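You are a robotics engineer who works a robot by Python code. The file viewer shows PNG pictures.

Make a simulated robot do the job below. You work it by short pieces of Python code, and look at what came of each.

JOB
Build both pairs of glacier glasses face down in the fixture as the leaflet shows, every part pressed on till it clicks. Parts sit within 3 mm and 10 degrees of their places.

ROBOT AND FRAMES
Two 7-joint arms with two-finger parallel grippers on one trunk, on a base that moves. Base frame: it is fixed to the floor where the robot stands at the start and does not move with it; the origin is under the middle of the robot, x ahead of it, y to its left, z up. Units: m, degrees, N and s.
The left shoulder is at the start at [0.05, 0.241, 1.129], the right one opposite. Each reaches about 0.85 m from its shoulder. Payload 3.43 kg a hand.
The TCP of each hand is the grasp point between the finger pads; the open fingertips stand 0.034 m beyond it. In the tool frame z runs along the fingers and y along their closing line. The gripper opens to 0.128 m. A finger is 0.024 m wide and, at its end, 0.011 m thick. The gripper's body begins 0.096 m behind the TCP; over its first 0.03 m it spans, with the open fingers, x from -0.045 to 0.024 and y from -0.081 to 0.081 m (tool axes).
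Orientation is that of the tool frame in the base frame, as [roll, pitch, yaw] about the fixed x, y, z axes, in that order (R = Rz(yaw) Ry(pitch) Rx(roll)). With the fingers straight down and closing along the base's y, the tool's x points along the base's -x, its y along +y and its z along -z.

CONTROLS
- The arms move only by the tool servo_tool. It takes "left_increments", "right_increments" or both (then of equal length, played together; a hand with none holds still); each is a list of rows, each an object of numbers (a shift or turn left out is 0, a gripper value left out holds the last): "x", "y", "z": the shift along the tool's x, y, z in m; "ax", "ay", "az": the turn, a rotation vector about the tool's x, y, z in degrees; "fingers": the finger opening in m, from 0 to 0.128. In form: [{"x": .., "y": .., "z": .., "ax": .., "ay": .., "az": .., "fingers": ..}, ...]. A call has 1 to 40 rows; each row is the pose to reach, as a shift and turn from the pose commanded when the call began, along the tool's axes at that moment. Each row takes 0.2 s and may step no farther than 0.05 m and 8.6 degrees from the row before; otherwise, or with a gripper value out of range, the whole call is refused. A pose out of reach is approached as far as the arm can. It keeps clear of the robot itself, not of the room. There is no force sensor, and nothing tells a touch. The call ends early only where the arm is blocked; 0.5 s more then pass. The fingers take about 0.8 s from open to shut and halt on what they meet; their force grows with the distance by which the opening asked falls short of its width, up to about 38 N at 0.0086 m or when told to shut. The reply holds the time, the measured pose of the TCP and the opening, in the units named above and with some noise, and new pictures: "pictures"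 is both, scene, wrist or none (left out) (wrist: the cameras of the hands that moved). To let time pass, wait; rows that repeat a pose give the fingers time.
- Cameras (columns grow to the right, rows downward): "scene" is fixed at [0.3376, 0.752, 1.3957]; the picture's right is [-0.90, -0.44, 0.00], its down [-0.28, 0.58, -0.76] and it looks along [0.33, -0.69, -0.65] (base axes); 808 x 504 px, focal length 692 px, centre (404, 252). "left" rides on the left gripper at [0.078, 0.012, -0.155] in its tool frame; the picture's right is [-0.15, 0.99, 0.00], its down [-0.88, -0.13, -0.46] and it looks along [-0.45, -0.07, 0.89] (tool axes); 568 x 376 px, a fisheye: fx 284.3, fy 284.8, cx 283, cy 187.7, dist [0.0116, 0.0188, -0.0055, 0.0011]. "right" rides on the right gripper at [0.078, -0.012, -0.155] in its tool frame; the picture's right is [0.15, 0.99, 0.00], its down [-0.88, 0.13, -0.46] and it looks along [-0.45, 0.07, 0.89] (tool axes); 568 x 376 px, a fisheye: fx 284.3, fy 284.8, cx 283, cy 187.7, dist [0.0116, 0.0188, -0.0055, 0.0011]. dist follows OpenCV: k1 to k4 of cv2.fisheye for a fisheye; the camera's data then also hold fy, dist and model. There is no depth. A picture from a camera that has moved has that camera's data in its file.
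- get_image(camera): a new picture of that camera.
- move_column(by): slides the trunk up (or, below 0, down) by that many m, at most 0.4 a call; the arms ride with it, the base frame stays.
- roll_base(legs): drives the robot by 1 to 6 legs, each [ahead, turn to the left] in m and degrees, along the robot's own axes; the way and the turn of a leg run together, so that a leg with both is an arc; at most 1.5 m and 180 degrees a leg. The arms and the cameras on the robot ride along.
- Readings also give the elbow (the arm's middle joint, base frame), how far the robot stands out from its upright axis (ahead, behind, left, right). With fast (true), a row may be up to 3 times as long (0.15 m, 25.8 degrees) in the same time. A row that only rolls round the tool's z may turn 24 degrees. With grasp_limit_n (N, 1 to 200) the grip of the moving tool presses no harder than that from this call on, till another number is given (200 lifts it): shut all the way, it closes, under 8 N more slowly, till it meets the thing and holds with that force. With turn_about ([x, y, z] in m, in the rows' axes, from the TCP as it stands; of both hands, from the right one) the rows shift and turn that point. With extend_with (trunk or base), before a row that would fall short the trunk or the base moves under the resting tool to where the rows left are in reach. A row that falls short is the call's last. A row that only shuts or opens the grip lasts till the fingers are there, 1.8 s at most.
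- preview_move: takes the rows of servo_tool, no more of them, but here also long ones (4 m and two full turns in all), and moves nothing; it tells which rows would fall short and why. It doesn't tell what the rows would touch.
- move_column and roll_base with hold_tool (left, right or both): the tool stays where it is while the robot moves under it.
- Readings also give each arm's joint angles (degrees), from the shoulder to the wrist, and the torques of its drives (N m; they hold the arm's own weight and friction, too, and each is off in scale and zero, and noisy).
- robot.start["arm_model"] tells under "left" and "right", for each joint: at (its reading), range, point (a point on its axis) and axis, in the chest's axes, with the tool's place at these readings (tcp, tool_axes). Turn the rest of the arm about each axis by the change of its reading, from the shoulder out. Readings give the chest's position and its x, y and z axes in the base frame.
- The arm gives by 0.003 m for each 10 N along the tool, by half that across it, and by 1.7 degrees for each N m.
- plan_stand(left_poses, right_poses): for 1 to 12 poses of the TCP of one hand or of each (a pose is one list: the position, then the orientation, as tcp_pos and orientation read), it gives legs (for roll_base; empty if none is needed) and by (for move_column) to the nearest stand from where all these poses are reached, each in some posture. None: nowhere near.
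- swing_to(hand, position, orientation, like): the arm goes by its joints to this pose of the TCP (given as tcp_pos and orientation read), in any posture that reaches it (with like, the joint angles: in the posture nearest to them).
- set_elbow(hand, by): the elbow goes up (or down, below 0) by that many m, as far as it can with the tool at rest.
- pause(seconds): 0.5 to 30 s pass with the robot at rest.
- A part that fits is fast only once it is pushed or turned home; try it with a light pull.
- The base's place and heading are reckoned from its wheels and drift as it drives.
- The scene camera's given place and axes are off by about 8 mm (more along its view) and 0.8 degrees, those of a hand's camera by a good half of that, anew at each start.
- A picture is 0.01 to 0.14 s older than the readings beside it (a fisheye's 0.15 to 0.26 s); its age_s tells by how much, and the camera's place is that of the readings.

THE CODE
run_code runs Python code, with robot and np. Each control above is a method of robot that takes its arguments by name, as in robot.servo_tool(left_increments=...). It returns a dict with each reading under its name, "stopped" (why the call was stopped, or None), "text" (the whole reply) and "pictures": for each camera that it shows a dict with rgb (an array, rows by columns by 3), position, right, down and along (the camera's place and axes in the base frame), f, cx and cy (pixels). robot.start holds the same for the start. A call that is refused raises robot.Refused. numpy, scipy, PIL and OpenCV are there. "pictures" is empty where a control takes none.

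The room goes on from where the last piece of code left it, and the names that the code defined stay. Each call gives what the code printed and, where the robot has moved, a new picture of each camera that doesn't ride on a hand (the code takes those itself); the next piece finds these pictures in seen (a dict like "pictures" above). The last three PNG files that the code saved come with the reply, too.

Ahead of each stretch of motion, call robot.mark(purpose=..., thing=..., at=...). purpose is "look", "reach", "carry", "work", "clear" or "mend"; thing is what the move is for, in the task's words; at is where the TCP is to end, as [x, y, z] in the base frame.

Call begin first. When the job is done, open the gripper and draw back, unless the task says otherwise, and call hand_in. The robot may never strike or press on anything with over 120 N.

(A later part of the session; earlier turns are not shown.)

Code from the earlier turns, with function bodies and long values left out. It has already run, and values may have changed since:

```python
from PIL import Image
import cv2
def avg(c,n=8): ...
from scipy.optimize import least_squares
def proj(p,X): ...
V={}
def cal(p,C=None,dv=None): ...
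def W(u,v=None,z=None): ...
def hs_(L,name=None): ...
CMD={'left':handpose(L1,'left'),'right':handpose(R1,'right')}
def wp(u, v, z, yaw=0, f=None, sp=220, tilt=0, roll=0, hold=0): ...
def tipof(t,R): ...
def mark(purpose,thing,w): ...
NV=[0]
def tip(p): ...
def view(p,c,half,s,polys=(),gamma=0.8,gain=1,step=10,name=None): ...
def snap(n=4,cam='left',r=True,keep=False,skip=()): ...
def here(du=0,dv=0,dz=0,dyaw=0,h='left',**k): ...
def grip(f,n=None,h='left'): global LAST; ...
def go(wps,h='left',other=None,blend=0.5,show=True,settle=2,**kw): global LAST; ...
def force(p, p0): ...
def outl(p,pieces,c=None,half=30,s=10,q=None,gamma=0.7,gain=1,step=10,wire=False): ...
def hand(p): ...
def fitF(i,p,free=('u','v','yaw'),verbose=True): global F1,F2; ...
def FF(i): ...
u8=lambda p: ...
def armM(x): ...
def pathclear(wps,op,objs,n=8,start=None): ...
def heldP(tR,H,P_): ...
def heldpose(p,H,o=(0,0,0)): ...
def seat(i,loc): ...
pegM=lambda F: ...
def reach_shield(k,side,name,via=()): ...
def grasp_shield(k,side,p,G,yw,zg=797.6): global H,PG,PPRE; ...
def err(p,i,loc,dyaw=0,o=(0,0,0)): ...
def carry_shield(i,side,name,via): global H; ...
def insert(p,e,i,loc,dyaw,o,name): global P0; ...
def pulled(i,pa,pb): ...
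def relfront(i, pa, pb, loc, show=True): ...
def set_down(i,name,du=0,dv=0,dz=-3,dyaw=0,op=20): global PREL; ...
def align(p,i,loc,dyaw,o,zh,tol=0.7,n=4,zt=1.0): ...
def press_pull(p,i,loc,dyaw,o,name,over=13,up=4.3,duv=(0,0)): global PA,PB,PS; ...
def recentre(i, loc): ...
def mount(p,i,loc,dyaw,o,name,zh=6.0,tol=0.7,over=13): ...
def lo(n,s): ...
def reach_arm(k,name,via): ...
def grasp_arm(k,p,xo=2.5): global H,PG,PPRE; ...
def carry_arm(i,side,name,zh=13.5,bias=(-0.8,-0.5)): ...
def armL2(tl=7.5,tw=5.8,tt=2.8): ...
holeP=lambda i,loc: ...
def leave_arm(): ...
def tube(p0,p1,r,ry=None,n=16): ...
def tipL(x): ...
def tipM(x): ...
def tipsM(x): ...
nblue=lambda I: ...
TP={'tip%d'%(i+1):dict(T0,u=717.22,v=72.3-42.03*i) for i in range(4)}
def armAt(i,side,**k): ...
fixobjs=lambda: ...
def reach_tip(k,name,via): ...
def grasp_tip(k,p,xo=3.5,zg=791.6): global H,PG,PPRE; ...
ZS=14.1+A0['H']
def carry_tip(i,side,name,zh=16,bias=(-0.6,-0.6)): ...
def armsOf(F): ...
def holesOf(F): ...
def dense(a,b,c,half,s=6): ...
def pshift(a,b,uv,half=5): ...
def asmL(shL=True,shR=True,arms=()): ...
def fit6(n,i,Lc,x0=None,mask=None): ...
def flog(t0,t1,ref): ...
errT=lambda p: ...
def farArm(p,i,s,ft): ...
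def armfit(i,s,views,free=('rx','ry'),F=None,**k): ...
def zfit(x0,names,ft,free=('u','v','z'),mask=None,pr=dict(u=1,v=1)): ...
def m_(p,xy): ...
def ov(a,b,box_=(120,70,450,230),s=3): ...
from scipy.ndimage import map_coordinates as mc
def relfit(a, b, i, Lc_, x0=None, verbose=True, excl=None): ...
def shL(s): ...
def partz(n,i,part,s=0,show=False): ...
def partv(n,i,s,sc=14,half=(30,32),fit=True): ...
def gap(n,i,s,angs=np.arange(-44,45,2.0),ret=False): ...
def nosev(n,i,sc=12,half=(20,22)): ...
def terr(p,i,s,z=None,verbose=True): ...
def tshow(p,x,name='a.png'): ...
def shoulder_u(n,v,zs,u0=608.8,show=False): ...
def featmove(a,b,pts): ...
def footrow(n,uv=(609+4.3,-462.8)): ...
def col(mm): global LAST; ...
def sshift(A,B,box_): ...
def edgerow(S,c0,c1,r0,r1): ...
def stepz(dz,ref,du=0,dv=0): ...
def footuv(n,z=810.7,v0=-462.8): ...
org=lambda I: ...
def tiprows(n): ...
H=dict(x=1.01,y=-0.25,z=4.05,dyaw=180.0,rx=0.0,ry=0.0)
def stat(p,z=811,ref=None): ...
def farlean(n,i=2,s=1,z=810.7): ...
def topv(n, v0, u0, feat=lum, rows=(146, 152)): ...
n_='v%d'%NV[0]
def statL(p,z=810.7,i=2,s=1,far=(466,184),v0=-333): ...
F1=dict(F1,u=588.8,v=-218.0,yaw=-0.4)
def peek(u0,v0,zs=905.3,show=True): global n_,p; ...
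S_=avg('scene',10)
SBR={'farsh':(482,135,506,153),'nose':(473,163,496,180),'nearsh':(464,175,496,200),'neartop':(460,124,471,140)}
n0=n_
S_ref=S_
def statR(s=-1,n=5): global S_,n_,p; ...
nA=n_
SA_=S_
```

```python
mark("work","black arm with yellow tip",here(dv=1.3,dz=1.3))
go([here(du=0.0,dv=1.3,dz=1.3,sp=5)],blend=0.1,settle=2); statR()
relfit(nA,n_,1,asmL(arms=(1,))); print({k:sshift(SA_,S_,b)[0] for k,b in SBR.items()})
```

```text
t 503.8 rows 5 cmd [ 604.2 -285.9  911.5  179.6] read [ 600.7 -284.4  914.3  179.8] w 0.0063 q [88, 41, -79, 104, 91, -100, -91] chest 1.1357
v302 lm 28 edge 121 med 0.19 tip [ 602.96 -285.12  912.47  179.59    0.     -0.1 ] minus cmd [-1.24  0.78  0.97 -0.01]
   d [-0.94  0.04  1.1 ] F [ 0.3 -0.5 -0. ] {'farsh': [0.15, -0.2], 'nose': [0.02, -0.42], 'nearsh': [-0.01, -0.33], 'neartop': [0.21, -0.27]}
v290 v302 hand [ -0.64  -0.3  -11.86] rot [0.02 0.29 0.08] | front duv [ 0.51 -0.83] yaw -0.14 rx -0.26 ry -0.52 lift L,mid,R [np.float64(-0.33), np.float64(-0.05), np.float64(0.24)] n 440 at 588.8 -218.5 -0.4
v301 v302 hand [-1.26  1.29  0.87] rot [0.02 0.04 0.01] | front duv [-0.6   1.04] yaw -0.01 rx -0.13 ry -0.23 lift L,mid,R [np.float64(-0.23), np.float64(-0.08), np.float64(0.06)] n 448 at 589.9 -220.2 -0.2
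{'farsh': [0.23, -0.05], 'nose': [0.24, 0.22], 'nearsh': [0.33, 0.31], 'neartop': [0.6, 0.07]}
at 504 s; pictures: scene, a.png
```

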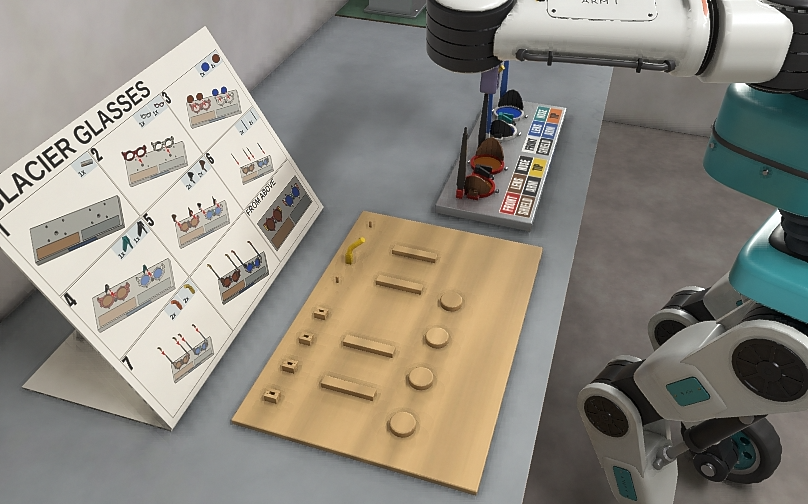

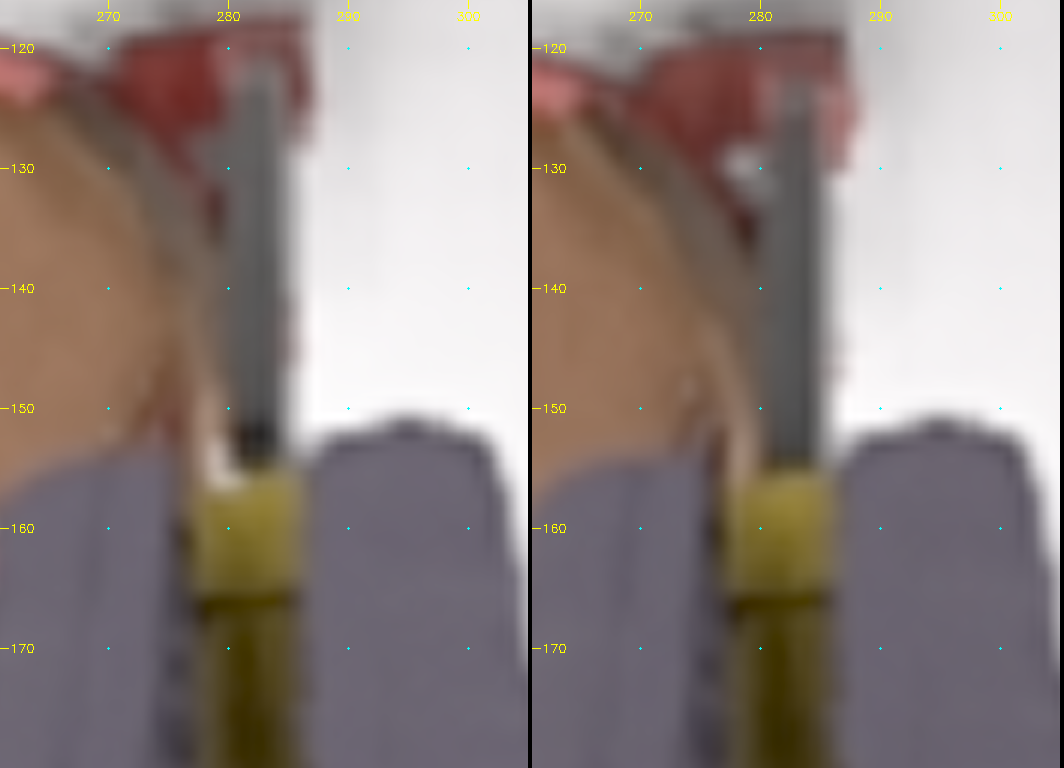

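```python
def mshift(A,B,mask,sig=0.9):
    ga,gb=[cv2.GaussianBlur(np.clip(q['rgb'].astype(np.float32),0,255),(0,0),sig) for q in(A,B)]
    yy,xx=np.nonzero(mask); a=ga[yy,xx]; a=a-a.mean(0)
    def f(d):
        b=np.stack([mc(gb[...,k],[yy+d[1],xx+d[0]],order=3) for k in range(3)],-1); b=b-b.mean(0); return (b*(a.std()/b.std())-a).ravel()
    s_=least_squares(f,[0.01,0.01]); return s_.x.round(2).tolist(),round(float(np.sqrt(2*s_.cost/a.size)),2)
def poly(pts):
    m=np.zeros((504,808),np.uint8); cv2.fillPoly(m,[np.array(pts,np.int32)],1); return m>0
MK={'farsh':poly([(484,139),(488,136),(494,136),(500,140),(505,148),(505,154),(498,152),(484,152)]),
    'farrim':poly([(472,158),(480,154),(498,154),(506,160),(505,170),(498,174),(494,165),(476,163)]),
    'nose':poly([(473,164),(494,165),(495,178),(478,176)]),
    'nearrim':poly([(484,178),(495,182),(496,192),(486,199),(468,201),(467,180)]),
    'nearhinge':poly([(454,188),(466,188),(466,201),(454,201)]),
    'neartop':poly([(461,125),(470,125),(470,140),(461,140)])}
im=u8(S_).copy(); big=cv2.resize(im[110:210,445:515],None,fx=10,fy=10,interpolation=cv2.INTER_CUBIC)
for k,m in MK.items():
    mm=cv2.resize(m[110:210,445:515].astype(np.uint8),None,fx=10,fy=10,interpolation=cv2.INTER_NEAREST); cs,_=cv2.findContours(mm,cv2.RETR_EXTERNAL,cv2.CHAIN_APPROX_NONE); cv2.drawContours(big,cs,-1,(0,255,0),1)
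Image.fromarray(big).save('s.png')
S2=avg('scene',20)
for k,m in MK.items(): print(k,mshift(SA_,S_,m),mshift(SA_,S2,m),mshift(S_ref,SA_,m))
qs=cal(V[[k for k in V if V[k]['cam']=='scene'][-1]])
for nm,P_ in dict(farsh=(592,-278,825),nose=(597,-219,806),nearh=(608,-153,805),ntop=(608,-153,905)).items():
    b=proj(qs,W(np.array([P_],float)))[0]; print(nm,b.round(1),[ (proj(qs,W(np.array([P_],float)+e))[0]-b).round(2).tolist() for e in np.eye(3)])
p2=snap(12); n2='v%d'%NV[0]
for a in ('v290','v295','v296','v301'): relfit(a,n2,1,asmL(arms=(1,)))
```

```text
farsh ([0.26, -0.04], 2.5) ([0.26, -0.04], 2.49) ([-0.13, -0.28], 4.15)
farrim ([0.34, 0.1], 3.52) ([0.34, 0.1], 3.53) ([-0.51, -0.65], 3.62)
nose ([0.27, 0.21], 3.07) ([0.26, 0.22], 3.05) ([-0.34, -0.69], 3.46)
nearrim ([0.35, 0.37], 3.59) ([0.35, 0.37], 3.59) ([-0.47, -0.66], 4.11)
nearhinge ([0.19, 0.02], 4.48) ([0.19, 0.02], 4.48) ([-0.48, -0.85], 3.07)
neartop ([0.58, 0.02], 6.41) ([0.58, 0.02], 6.42) ([-0.38, -0.43], 5.73)
farsh [489.9 141.7] [[-0.61, -0.11], [-0.13, 0.3], [0.06, -0.54]]
nose [477.5 170.1] [[-0.62, -0.11], [-0.15, 0.33], [0.05, -0.54]]
nearh [460.3 192.2] [[-0.65, -0.12], [-0.16, 0.36], [0.04, -0.55]]
ntop [465.  133.5] [[-0.69, -0.12], [-0.17, 0.34], [0.05, -0.63]]
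v303 lm 28 edge 121 med 0.21 tip [ 602.96 -285.13  912.46  179.59    0.01   -0.1 ] minus cmd [-1.24  0.77  0.96 -0.01]
v290 v303 hand [ -0.64  -0.3  -11.87] rot [0.02 0.3  0.09] | front duv [ 0.52 -0.84] yaw -0.13 rx -0.25 ry -0.51 lift L,mid,R [np.float64(-0.29), np.float64(-0.02), np.float64(0.25)] n 440 at 588.8 -218.5 -0.4
v295 v303 hand [-1.42  1.22  0.96] rot [ 0.01  0.   -0.02] | front duv [-0.46  0.68] yaw 0.16 rx -0.36 ry -0.53 lift L,mid,R [np.float64(-0.42), np.float64(-0.03), np.float64(0.36)] n 447 at 589.8 -219.9 -0.5
v296 v303 hand [-1.24  0.37 -0.06] rot [-0.01  0.04  0.01] | front duv [-0.56  0.55] yaw -0.09 rx 0.17 ry -0.17 lift L,mid,R [np.float64(0.09), np.float64(-0.1), np.float64(-0.28)] n 449 at 589.9 -219.8 -0.3
v301 v303 hand [-1.25  1.28  0.86] rot [0.02 0.05 0.01] | front duv [-0.59  1.03] yaw -0.01 rx -0.12 ry -0.22 lift L,mid,R [np.float64(-0.18), np.float64(-0.06), np.float64(0.07)] n 448 at 589.9 -220.2 -0.2
at 504 s; pictures: s.png
```

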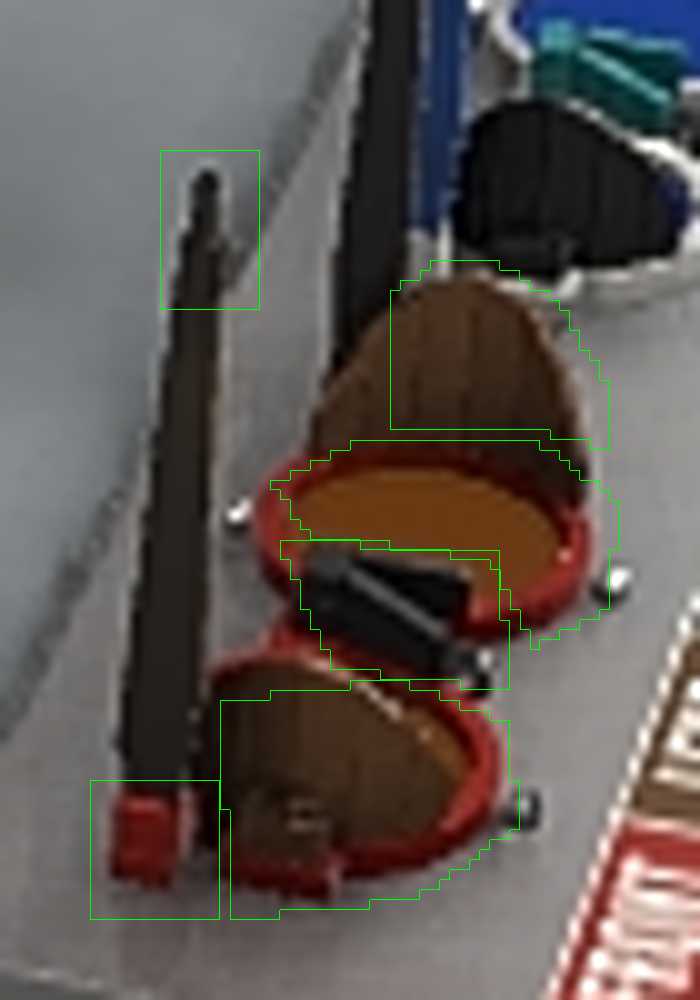

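```python
nB=n2; SB_=S2
mark("clear","yellow tip",here())
grip(18,200)
p=snap(8); n_='v%d'%NV[0]; S_=avg('scene',12)
for k,m in MK.items(): print(k,mshift(SB_,S_,m),mshift(S_ref,S_,m))
relfit(nB,n_,1,asmL(arms=(1,))); relfit(n0,n_,1,asmL(arms=(1,)))
print('tip shift',pshift(nB,n_,(282,165),4),'foot',pshift(nB,n_,(283,125),4))
hs_([view(V[n],(283,158),(28,44),10,gamma=0.6) for n in(nB,n_)],'a.png')
```

```text
t 504.4 w 0.0182 
v304 lm 25 edge 120 med 0.21 tip [ 603.04 -285.2   912.55  179.59    0.01   -0.11] minus cmd [-1.16  0.7   1.05 -0.01]
farsh ([-0.06, 0.18], 2.14) ([0.06, -0.19], 2.9)
farrim ([0.05, 0.22], 3.29) ([-0.14, -0.3], 2.11)
nose ([-0.09, 0.16], 2.81) ([-0.1, -0.3], 2.76)
nearrim ([-0.1, -0.02], 3.06) ([-0.27, -0.3], 4.0)
nearhinge ([-0.1, 0.04], 3.35) ([-0.39, -0.76], 4.53)
neartop ([-0.63, 0.28], 5.87) ([-0.42, -0.07], 5.29)
v303 v304 hand [ 0.08 -0.07  0.09] rot [-0.    0.   -0.01] | front duv [-0.06 -0.17] yaw -0.19 rx 0.18 ry 0.46 lift L,mid,R [np.float64(0.01), np.float64(-0.18), np.float64(-0.37)] n 463 at 589.2 -219.2 -0.3
v290 v304 hand [ -0.56  -0.37 -11.77] rot [0.02 0.3  0.07] | front duv [ 0.53 -1.13] yaw -0.32 rx 0.08 ry 0.04 lift L,mid,R [np.float64(-0.04), np.float64(-0.12), np.float64(-0.21)] n 440 at 588.8 -218.5 -0.4
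tip shift ([1.59, -2.3], 0.66) foot ([0.3, -0.21], 0.19)
at 504 s; pictures: scene, a.png
```

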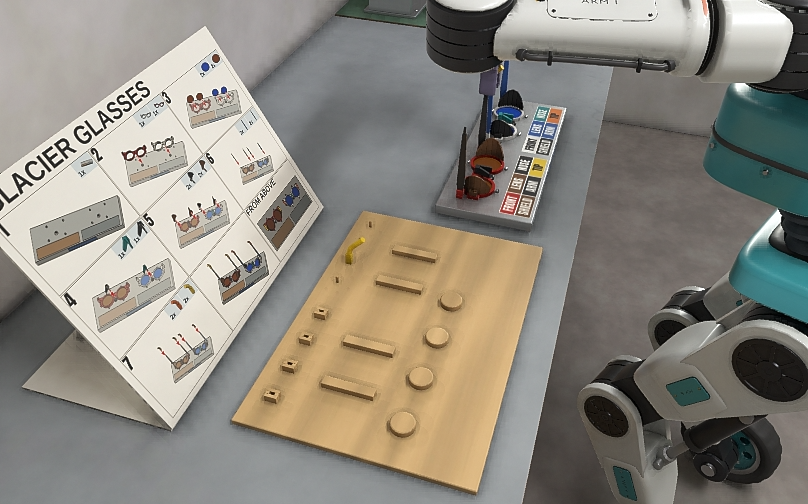

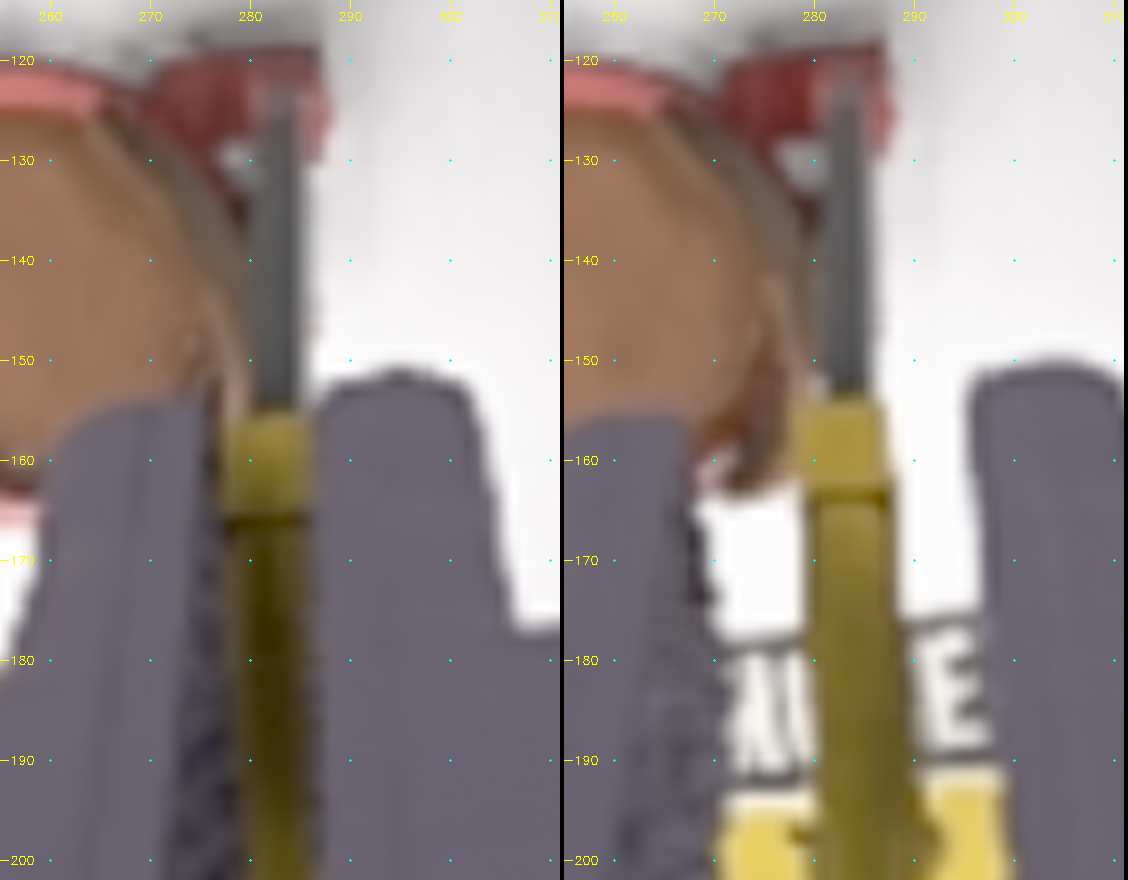

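```python
fitF(1,p); print(F1)
c=tipof(*CMD['left']); x=TP['tip2']
via=[wp(c[0]+33,c[1]+0.5,c[2]+2,-180,sp=90),wp(672,-195,903,-180),wp(708,-10,862,-180)]
```

```text
u=589.29(0.07) v=-219.16(0.13) yaw=-0.75(0.10) n [128] med 0.18
{'d': 33.05854495086334, 'R': 26.64341148331674, 't': 5.6425686743080785, 'hu': 19.289316133076536, 'hv': 66.110373393859, 'ha': 4.2802938005119975, 'hb': 3.58884896872716, 'hz': 13.193414565720536, 'lv': 65.46765946759817, 'lu': 8.343007402483886, 'b0': 2.462632539230854, 'b1': 15.162507941504215, 'eu': 4.240907833349043, 'u': 589.2864716468201, 'v': -219.16397960818225, 'z': 796.9301669585564, 'yaw': -0.7521995041116922}
at 504 s; pictures: none, as the robot has not moved
```

```python
print(pathclear([here()]+via+[wp(x['u']-3,x['v'],846,-180)],18,fixobjs(),n=12))
p=reach_tip('tip2','yellow tip',via)
print(tip(p).round(2)); hs_([outl(p,tipM(TP['tip2']),c=(285,175),half=(35,60),s=8,gamma=0.6)],'a.png')
```

```text
{'A1-1': 7.5}
t 508.1 rows 18 cmd [ 714.2   30.3  803.  -180. ] read [ 713.2   32.9  806.7 -179.8] w 0.0182 q [72, 81, -80, 92, 87, -82, -143] chest 1.133
v305 lm 10 edge 173 med 0.27 tip [715.21  32.13 804.77 179.98   0.23  -0.08] minus cmd [  0.99   1.86   1.77 359.98]
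u=717.07(0.13) v=30.22(0.06) yaw=-0.79(0.34) n [141] med 0.22
[ 2.09  1.84 19.26]
[715.21  32.13 804.77 179.98   0.23  -0.08]
at 508 s; pictures: scene, a.png
```

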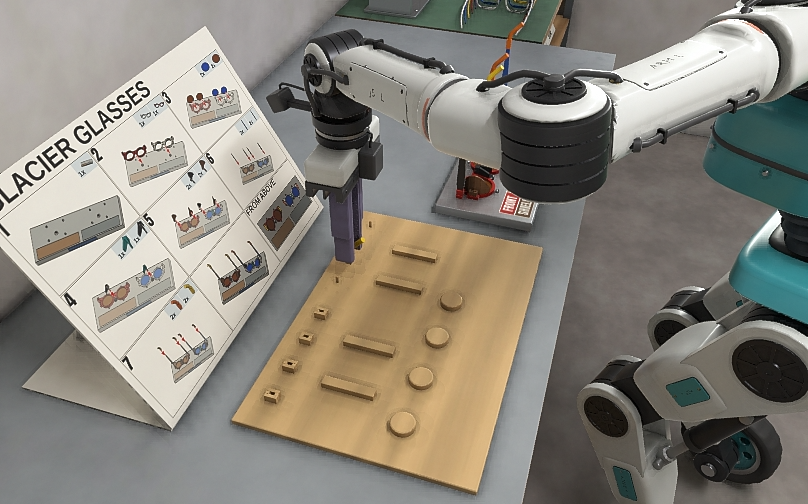

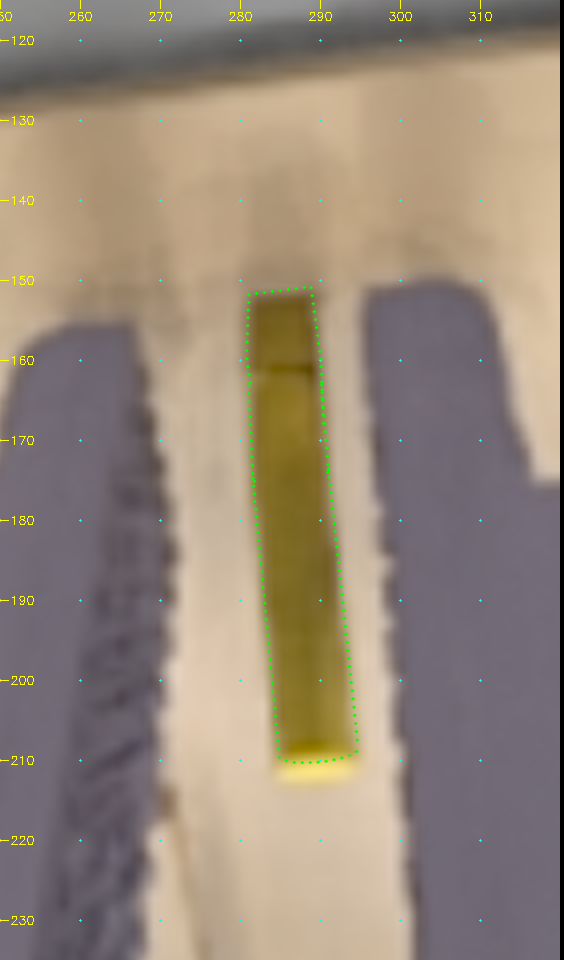

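```python
grasp_tip('tip2',p); H['y']=-0.25; print(H)
```

```text
v306 lm 9 edge 160 med 0.31 tip [714.96  29.42 791.03 179.96   0.18  -0.12] minus cmd [  0.79  -1.6   -0.57 359.96]
[ 2.28 -0.86  5.52]
t 510.8 w 0.0062 
v307 lm 10 edge 95 med 0.20 tip [ 714.09   30.32  791.25 -179.99    0.08   -0.13] minus cmd [-0.08 -0.7  -0.35  0.01]
in hand [3.14 0.03 5.75]
[717.22  30.3  785.5    0.01  -0.13   0.08]
{'x': np.float64(3.1371919041598635), 'y': -0.25, 'z': np.float64(5.747293176406835), 'dyaw': 180.0, 'rx': 0.0, 'ry': 0.0}
at 511 s; pictures: scene, a.png
```

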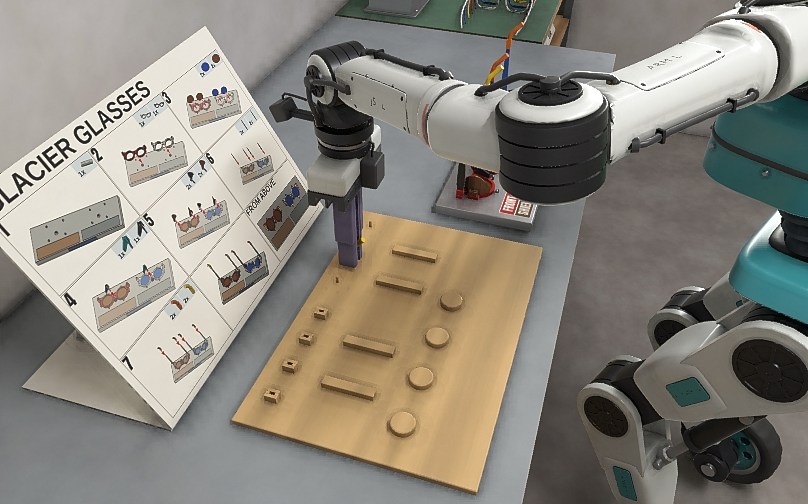

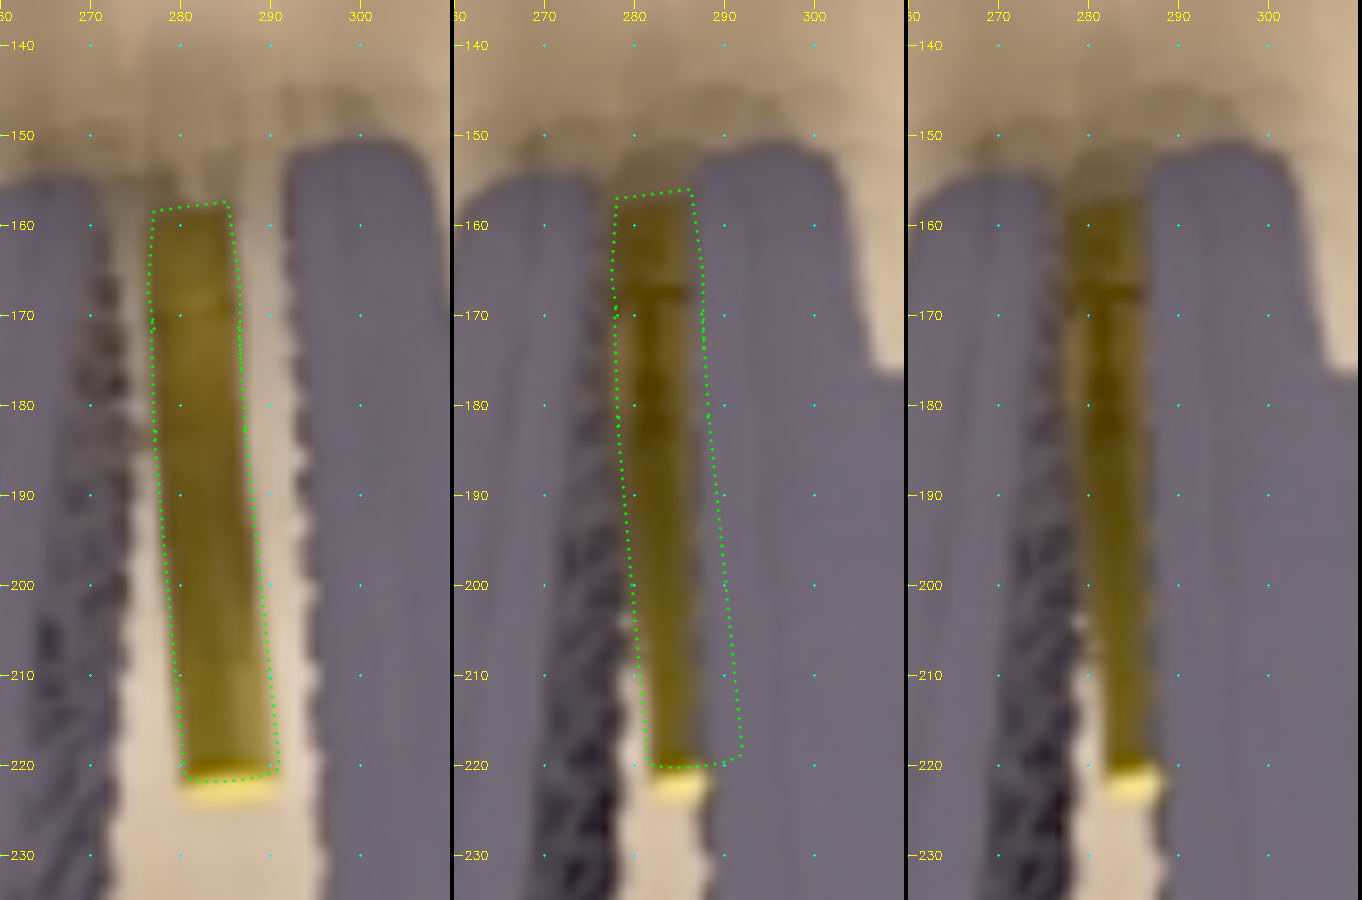

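```python
H['x']=2.7
p,loc=carry_tip(1,1,'yellow tip',zh=14,bias=(-1,0)); n_='v%d'%NV[0]
hs_([view(V[n],(283,168),(24,60),8,gamma=0.6) for n in('v290',n_)],'a.png')
```

```text
t 514.5 rows 18 cmd [ 605.4 -153.6  925.   179.2] read [ 602.  -154.   926.   179.3] w 0.0062 q [88, 65, -76, 118, 95, -102, -102] chest 1.1331
v308 lm 33 edge 108 med 0.18 tip [ 604.15 -154.21  924.89  179.18   -0.02   -0.03] minus cmd [-1.29 -0.57 -0.13 -0.07]
u=589.41(0.07) v=-219.27(0.13) yaw=-0.71(0.10) n [149] med 0.26
[-2.36 -0.49 13.87 -0.12 -0.03 -0.02]
at 515 s; pictures: scene, a.png
```

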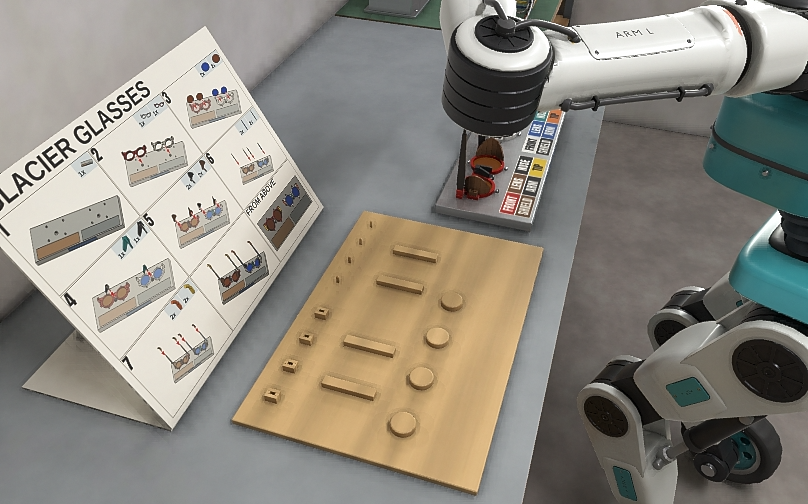

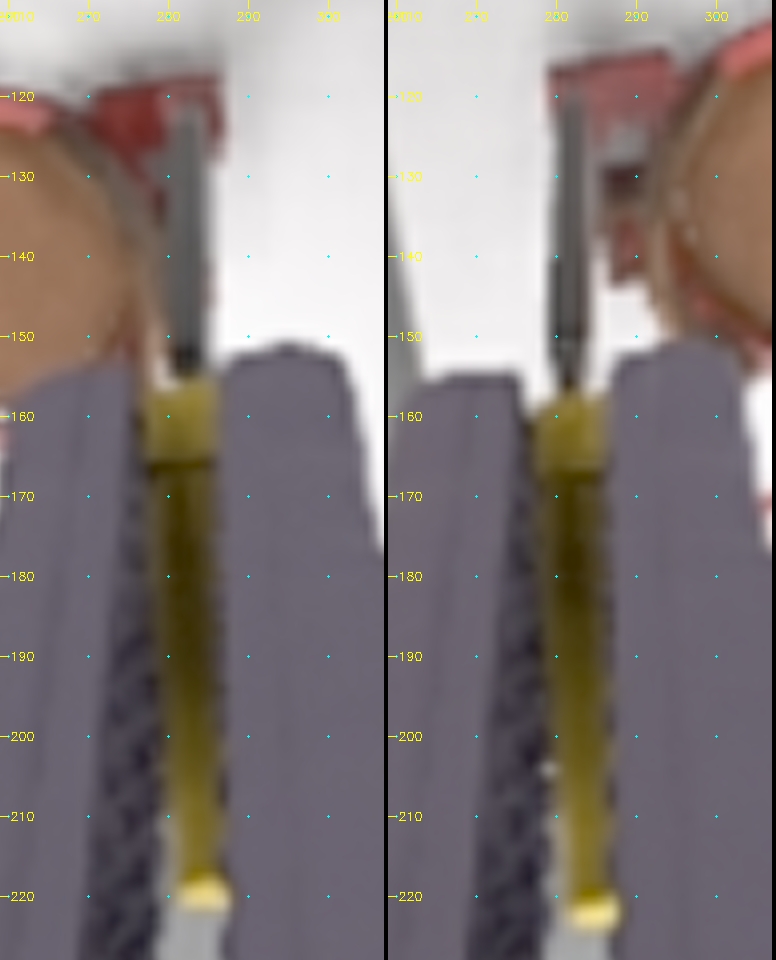

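```python
print(tiprows('v290'),tiprows(n_))
H4=dict(H,x=3.7,z=6.37)
def rowsof(p,H):
    tR=hand(p); q=cal(p); return proj(q,np.array([heldP(tR,H,o) for o in[(3.7,0,0),(-20.9,0,44.5)]]))[:,1]
r4=rowsof(V['v290'],H4); d_=np.array(tiprows(n_))-tiprows('v290')
for xx in(2.4,2.7,3.0): print(xx,(rowsof(p,dict(H,x=xx))-r4).round(2),d_.round(2))
T_,ty=seat(1,loc); print(T_,ty,ZS)
PT_=np.array([T_[0],T_[1],905.0]); peek(T_[0],T_[1])
us,I=shoulder_u(n_,T_[1],905.3,u0=T_[0]); print(' '.join('%.1f:%d'%(a,b[0]) for a,b in zip(us[::3],I[::3])))
for n in('v289','v290'):
    us,I=shoulder_u(n,-284.9,905.3,u0=607.5); print(n,' '.join('%.1f:%d'%(a,b[0]) for a,b in zip(us[::3],I[::3])))
hs_([outl(p,armM(armAt(1,1)),c=(283,142),half=(20,32),s=12,gamma=0.6),view(p,(283,142),(20,32),12,gamma=0.5)],'a.png')
```

```text
(np.float64(155.22), np.float64(220.0)) (np.float64(157.0), np.float64(222.65))
2.4 [1.97 2.28] [1.78 2.65]
2.7 [1.58 1.88] [1.78 2.65]
3.0 [1.2  1.48] [1.78 2.65]
[ 609.2225 -153.5084  905.2736] -0.7064766716898656 108.9735766068746
v309 lm 33 edge 107 med 0.19 tip [ 604.14 -154.21  924.88  179.18   -0.02   -0.03] minus cmd [-1.31 -0.57 -0.14 -0.07]
   d [-2.37 -0.49 14.14] topv (np.float64(-153.71), np.float64(4.63))
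    -0.2:40 0.2:40 0.6:42 1.0:46 1.4:42 1.8:33 2.2:28 2.6:29 3.0:31 3.4:35 3.8:38 4.2:38 4.6:40
-3.0:55 -2.7:48 -2.4:47 -2.1:45 -1.8:43 -1.5:43 -1.2:42 -0.9:41 -0.6:40 -0.3:40 0.0:40 0.3:40 0.6:42 0.9:46 1.2:45 1.5:40 1.8:33 2.1:28 2.4:28 2.7:29 3.0:31 3.3:34 3.6:36 3.9:38 4.2:38 4.5:39 4.8:40 5.1:41 5.4:42 5.7:42 6.0:43 6.3:43 6.6:44 6.9:45
v289 -3.0:103 -2.7:105 -2.4:104 -2.1:104 -1.8:100 -1.5:88 -1.2:75 -0.9:59 -0.6:45 -0.3:39 0.0:31 0.3:26 0.6:24 0.9:20 1.2:17 1.5:15 1.8:17 2.1:20 2.4:26 2.7:30 3.0:33 3.3:36 3.6:38 3.9:39 4.2:40 4.5:41 4.8:41 5.1:41 5.4:42 5.7:42 6.0:43 6.3:44 6.6:45 6.9:46
v290 -3.0:101 -2.7:102 -2.4:100 -2.1:100 -1.8:97 -1.5:87 -1.2:75 -0.9:61 -0.6:47 -0.3:39 0.0:32 0.3:25 0.6:22 0.9:19 1.2:16 1.5:15 1.8:16 2.1:20 2.4:25 2.7:30 3.0:33 3.3:36 3.6:38 3.9:39 4.2:40 4.5:41 4.8:41 5.1:42 5.4:42 5.7:42 6.0:42 6.3:43 6.6:44 6.9:44
at 515 s; pictures: a.png
```

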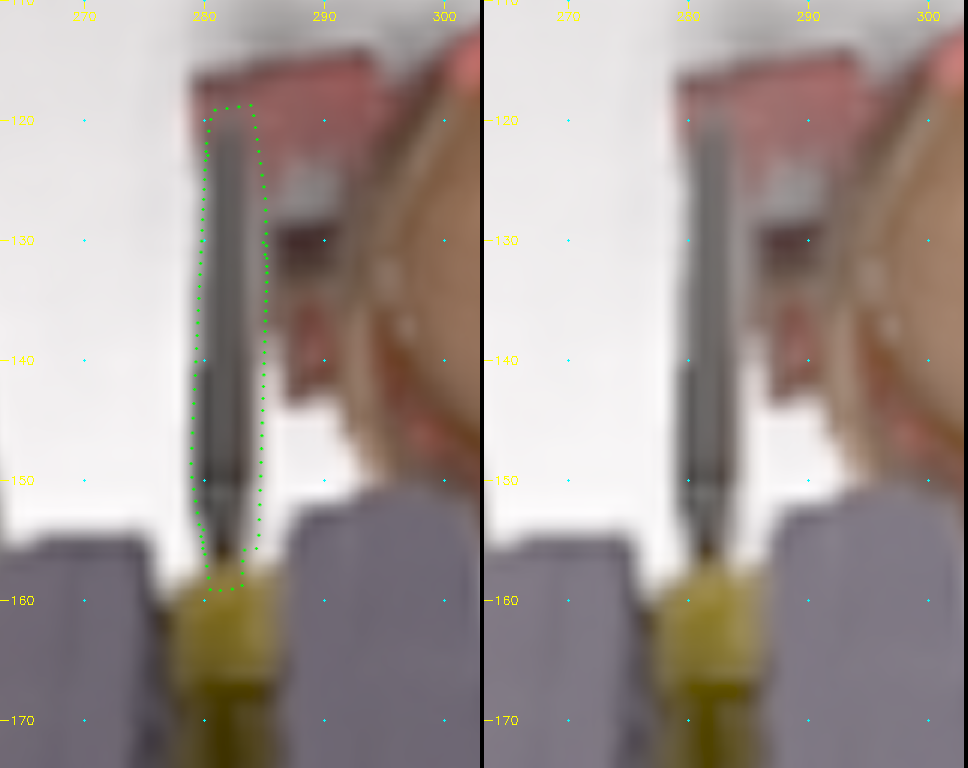

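```python
H['x']=2.5; PT_=np.array([609.2,-153.65,905.0])
w=here(du=2.3,dv=0.5,dz=-2.6,sp=10); mark("carry","yellow tip",w)
go([w],blend=0.1,settle=2); peek(609.2,-153.65)
```

```text
t 515.6 rows 5 cmd [ 607.7 -153.1  922.4  179.2] read [ 604.7 -153.3  924.   179.3] w 0.0062 q [88, 65, -76, 117, 95, -102, -103] chest 1.1331
v310 lm 33 edge 108 med 0.20 tip [ 606.93 -154.31  922.97  179.14   -0.05   -0.02] minus cmd [-0.82 -1.17  0.55 -0.1 ]
   d [ 0.24 -0.45 12.22] topv (np.float64(-153.49), np.float64(4.45))
    -0.2:69 0.2:55 0.6:39 1.0:29 1.4:22 1.8:19 2.2:20 2.6:22 3.0:26 3.4:31 3.8:35 4.2:39 4.6:40
at 516 s; pictures: scene, a.png
```

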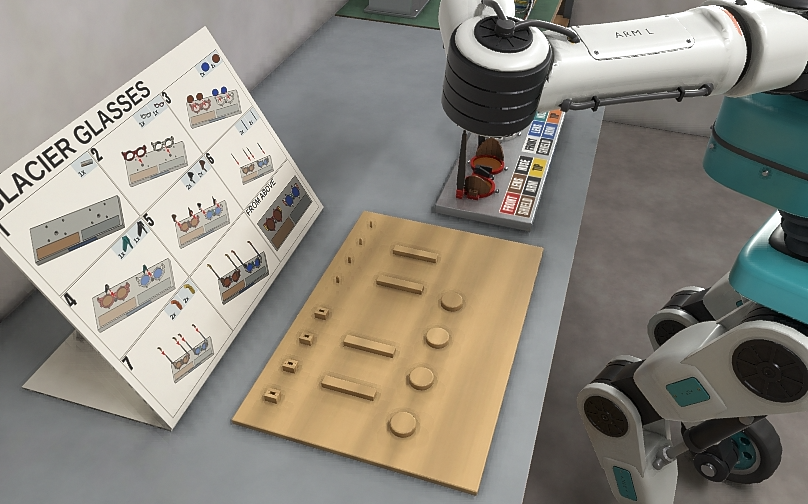

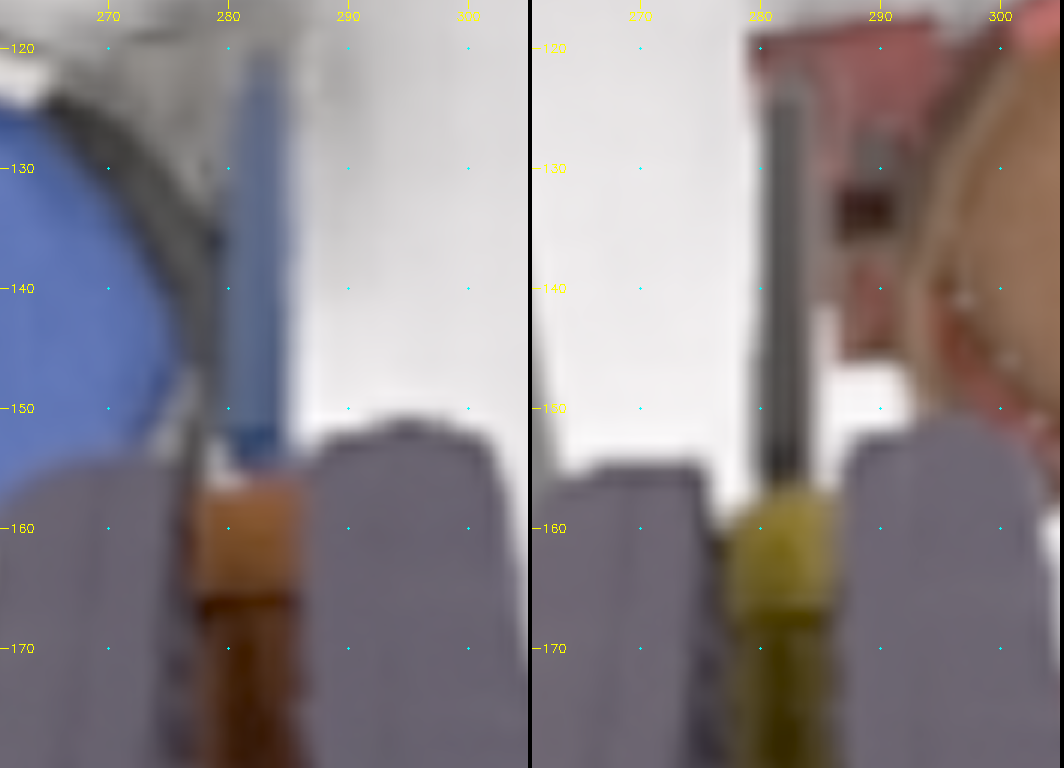

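```python
P0=p; n0=n_; S_ref=avg('scene',10); MK.pop('neartop',None)
def statR(s=1,n=6):
    global p,n_,S_
    p=snap(n); n_='v%d'%NV[0]; t_=heldpose(p,H); S_=avg('scene',10)
    print('   d',(t_[:3]-PT_).round(2),'F',force(p,P0),{k:mshift(S_ref,S_,m)[0] for k,m in MK.items()})
    relfit(n0,n_,1,asmL(arms=(-s,)))
    hs_([view(V[n],(283,148),(22,32),12,gamma=0.6) for n in(n0,n_)],'a.png')
mark("work","yellow tip",here(dz=-12.5))
go([here(du=-0.15,dv=0.8,dz=-1.5,sp=8),here(du=-0.15,dv=1.1,dz=-6.2,sp=12)],blend=0.2,settle=2); statR()
```

```text
t 517.1 rows 7 cmd [ 607.6 -152.   916.2  179.2] read [ 603.9 -151.4  917.7  179.3] w 0.0062 q [87, 66, -76, 118, 94, -101, -103] chest 1.1331
v311 lm 35 edge 104 med 0.17 tip [ 606.89 -152.51  917.36  179.16   -0.11   -0.02] minus cmd [-0.71 -0.48  1.14 -0.09]
   d [0.2  1.35 6.62] F [-1.   2.9 -2.4] {'farsh': [0.74, 2.51], 'farrim': [0.05, -0.35], 'nose': [0.01, -0.23], 'nearrim': [0.02, -0.01], 'nearhinge': [-0.04, 0.03]}
v310 v311 hand [-0.04  1.79 -5.61] rot [ 0.01 -0.05 -0.  ] | front duv [-0.13  0.01] yaw 0.07 rx -0.64 ry 0.46 lift L,mid,R [np.float64(-0.46), np.float64(0.23), np.float64(0.93)] n 421 at 589.5 -219.2 -0.8
at 517 s; pictures: scene, a.png
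```

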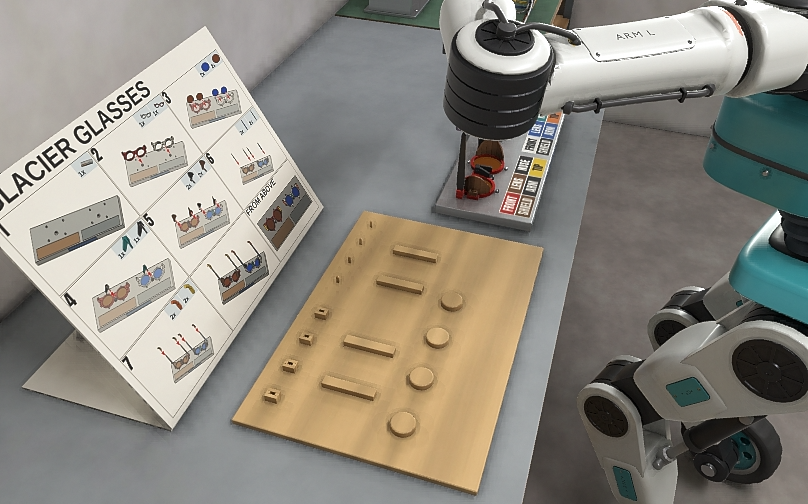

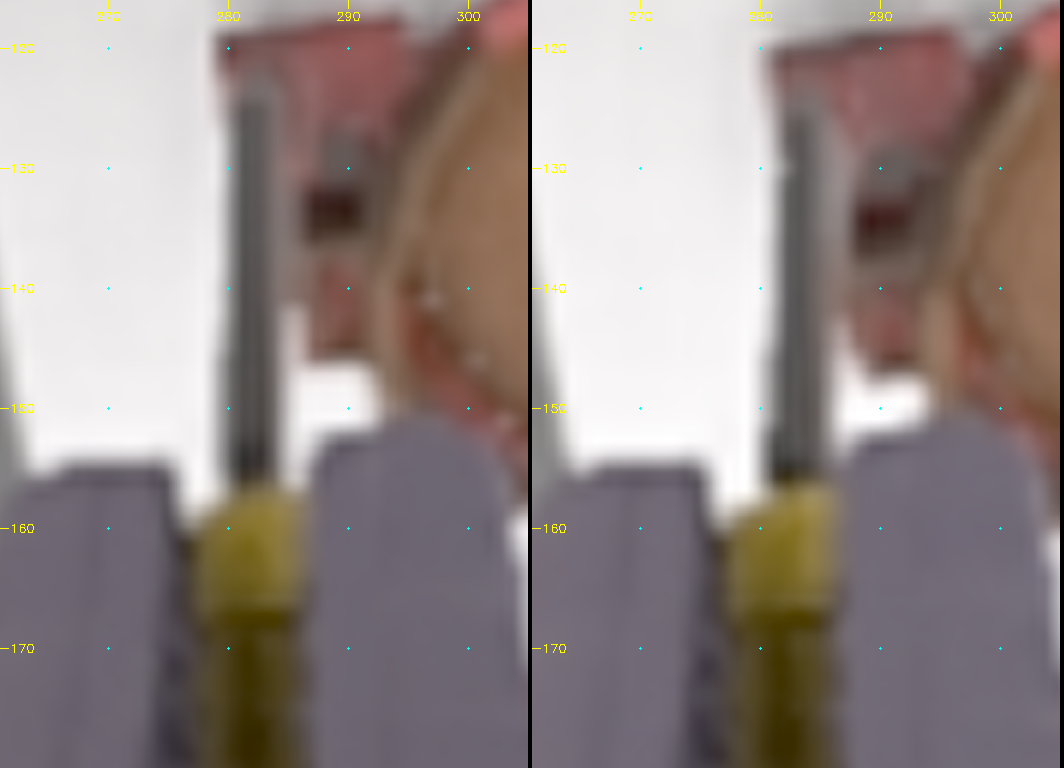

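```python
MK.pop('farsh',None)
go([here(du=0.4,dv=0.9,dz=-5.5,sp=10)],blend=0.2,settle=2); statR()
```

```text
t 518.4 rows 6 cmd [ 608.  -151.1  910.7  179.2] read [ 605.1 -151.6  915.5  179.3] w 0.0062 q [87, 66, -76, 118, 94, -100, -103] chest 1.1344
v312 lm 37 edge 107 med 0.18 tip [ 607.4  -151.75  914.44  179.14   -0.36   -0.15] minus cmd [-0.6  -0.62  3.72 -0.11]
   d [0.74 2.09 3.71] F [-0.3  2.8 -8.2] {'farrim': [-0.05, -0.58], 'nose': [-0.07, -0.42], 'nearrim': [-0.06, -0.12], 'nearhinge': [-0.08, 0.09]}
v310 v312 hand [ 0.47  2.56 -8.53] rot [-0.01 -0.3  -0.13] | front duv [0.05 0.14] yaw -0.11 rx -0.64 ry 0.47 lift L,mid,R [np.float64(0.21), np.float64(0.9), np.float64(1.6)] n 421 at 589.5 -219.2 -0.8
at 518 s; pictures: scene, a.png
```

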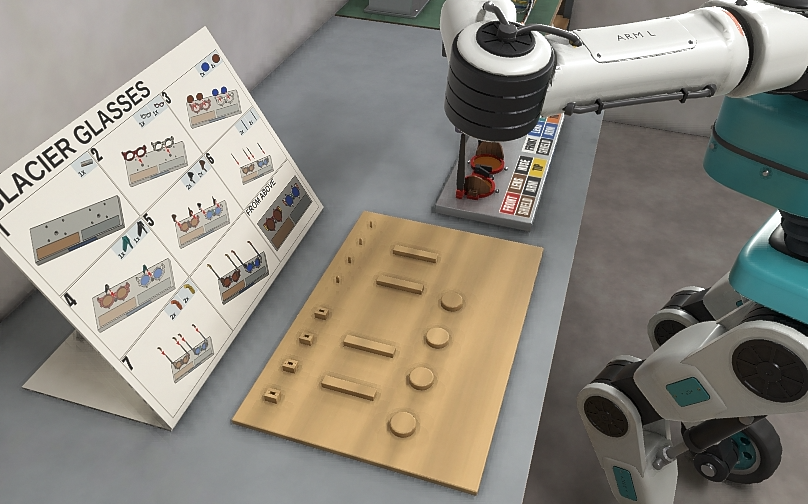

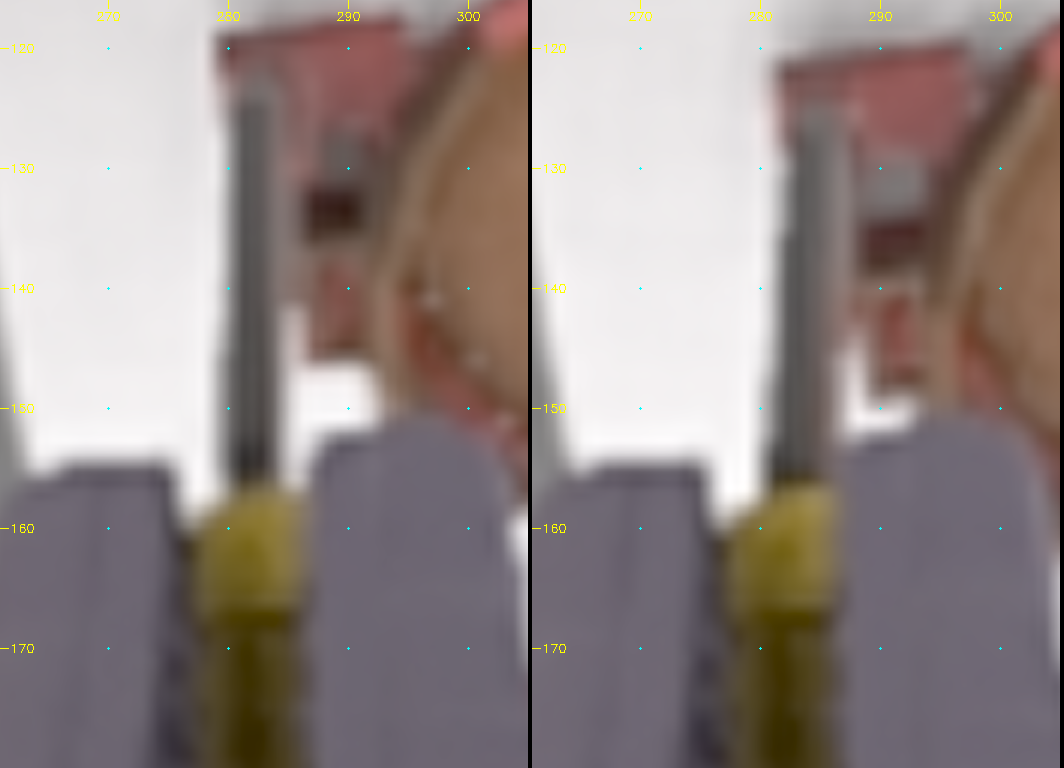

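```python
go([here(du=0.1,dv=0.2,dz=-4.6,sp=9)],blend=0.2,settle=2); statR()
```

```text
t 519.7 rows 6 cmd [ 608.1 -150.9  906.1  179.2] read [ 606.7 -150.7  911.   179.3] w 0.0062 q [86, 66, -76, 117, 93, -100, -104] chest 1.1344
v313 lm 35 edge 104 med 0.17 tip [ 609.02 -151.89  910.26  179.16   -0.26   -0.15] minus cmd [ 0.92 -0.96  4.13 -0.08]
   d [ 2.35  1.96 -0.48] F [-1.4  3.1 -9.6] {'farrim': [0.06, -0.7], 'nose': [-0.1, -0.5], 'nearrim': [-0.05, -0.22], 'nearhinge': [-0.15, 0.12]}
v310 v313 hand [  2.09   2.42 -12.71] rot [ 0.02 -0.21 -0.13] | front duv [0.03 0.19] yaw -0.13 rx -0.66 ry 1.05 lift L,mid,R [np.float64(0.49), np.float64(1.21), np.float64(1.93)] n 421 at 589.5 -219.2 -0.8
at 520 s; pictures: scene, a.png
```

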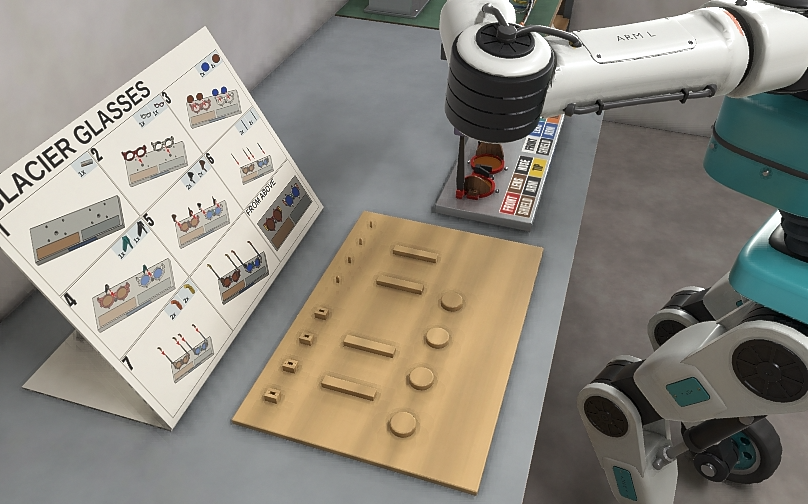

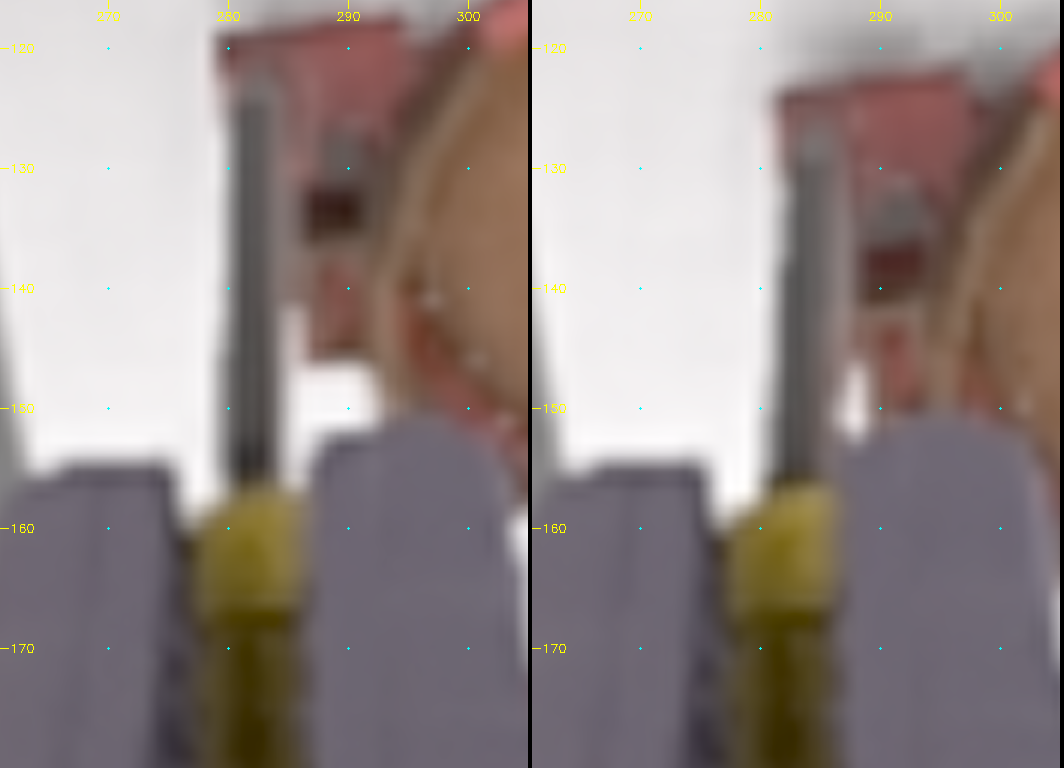

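```python
go([here(du=-0.5,dv=0.3,dz=-2.7,sp=8)],blend=0.2,settle=2); statR()
```

```text
t 520.8 rows 5 cmd [ 607.6 -150.6  903.4  179.2] read [ 605.9 -151.3  912.7  179.2] w 0.0062 q [86, 66, -76, 118, 93, -100, -103] chest 1.1344
v314 lm 36 edge 102 med 0.17 tip [ 608.02 -151.88  910.02  179.15   -0.35   -0.22] minus cmd [ 0.42 -1.24  6.6  -0.1 ]
   d [ 1.36  1.96 -0.71] F [ -0.1   1.7 -15.3] {'farrim': [0.11, -0.6], 'nose': [-0.08, -0.43], 'nearrim': [-0.11, -0.11], 'nearhinge': [-0.16, 0.17]}
v310 v314 hand [  1.09   2.43 -12.95] rot [ 0.01 -0.29 -0.21] | front duv [0.07 0.26] yaw -0.35 rx -0.68 ry 0.64 lift L,mid,R [np.float64(0.4), np.float64(1.13), np.float64(1.86)] n 421 at 589.5 -219.2 -0.8
at 521 s; pictures: scene, a.png
```

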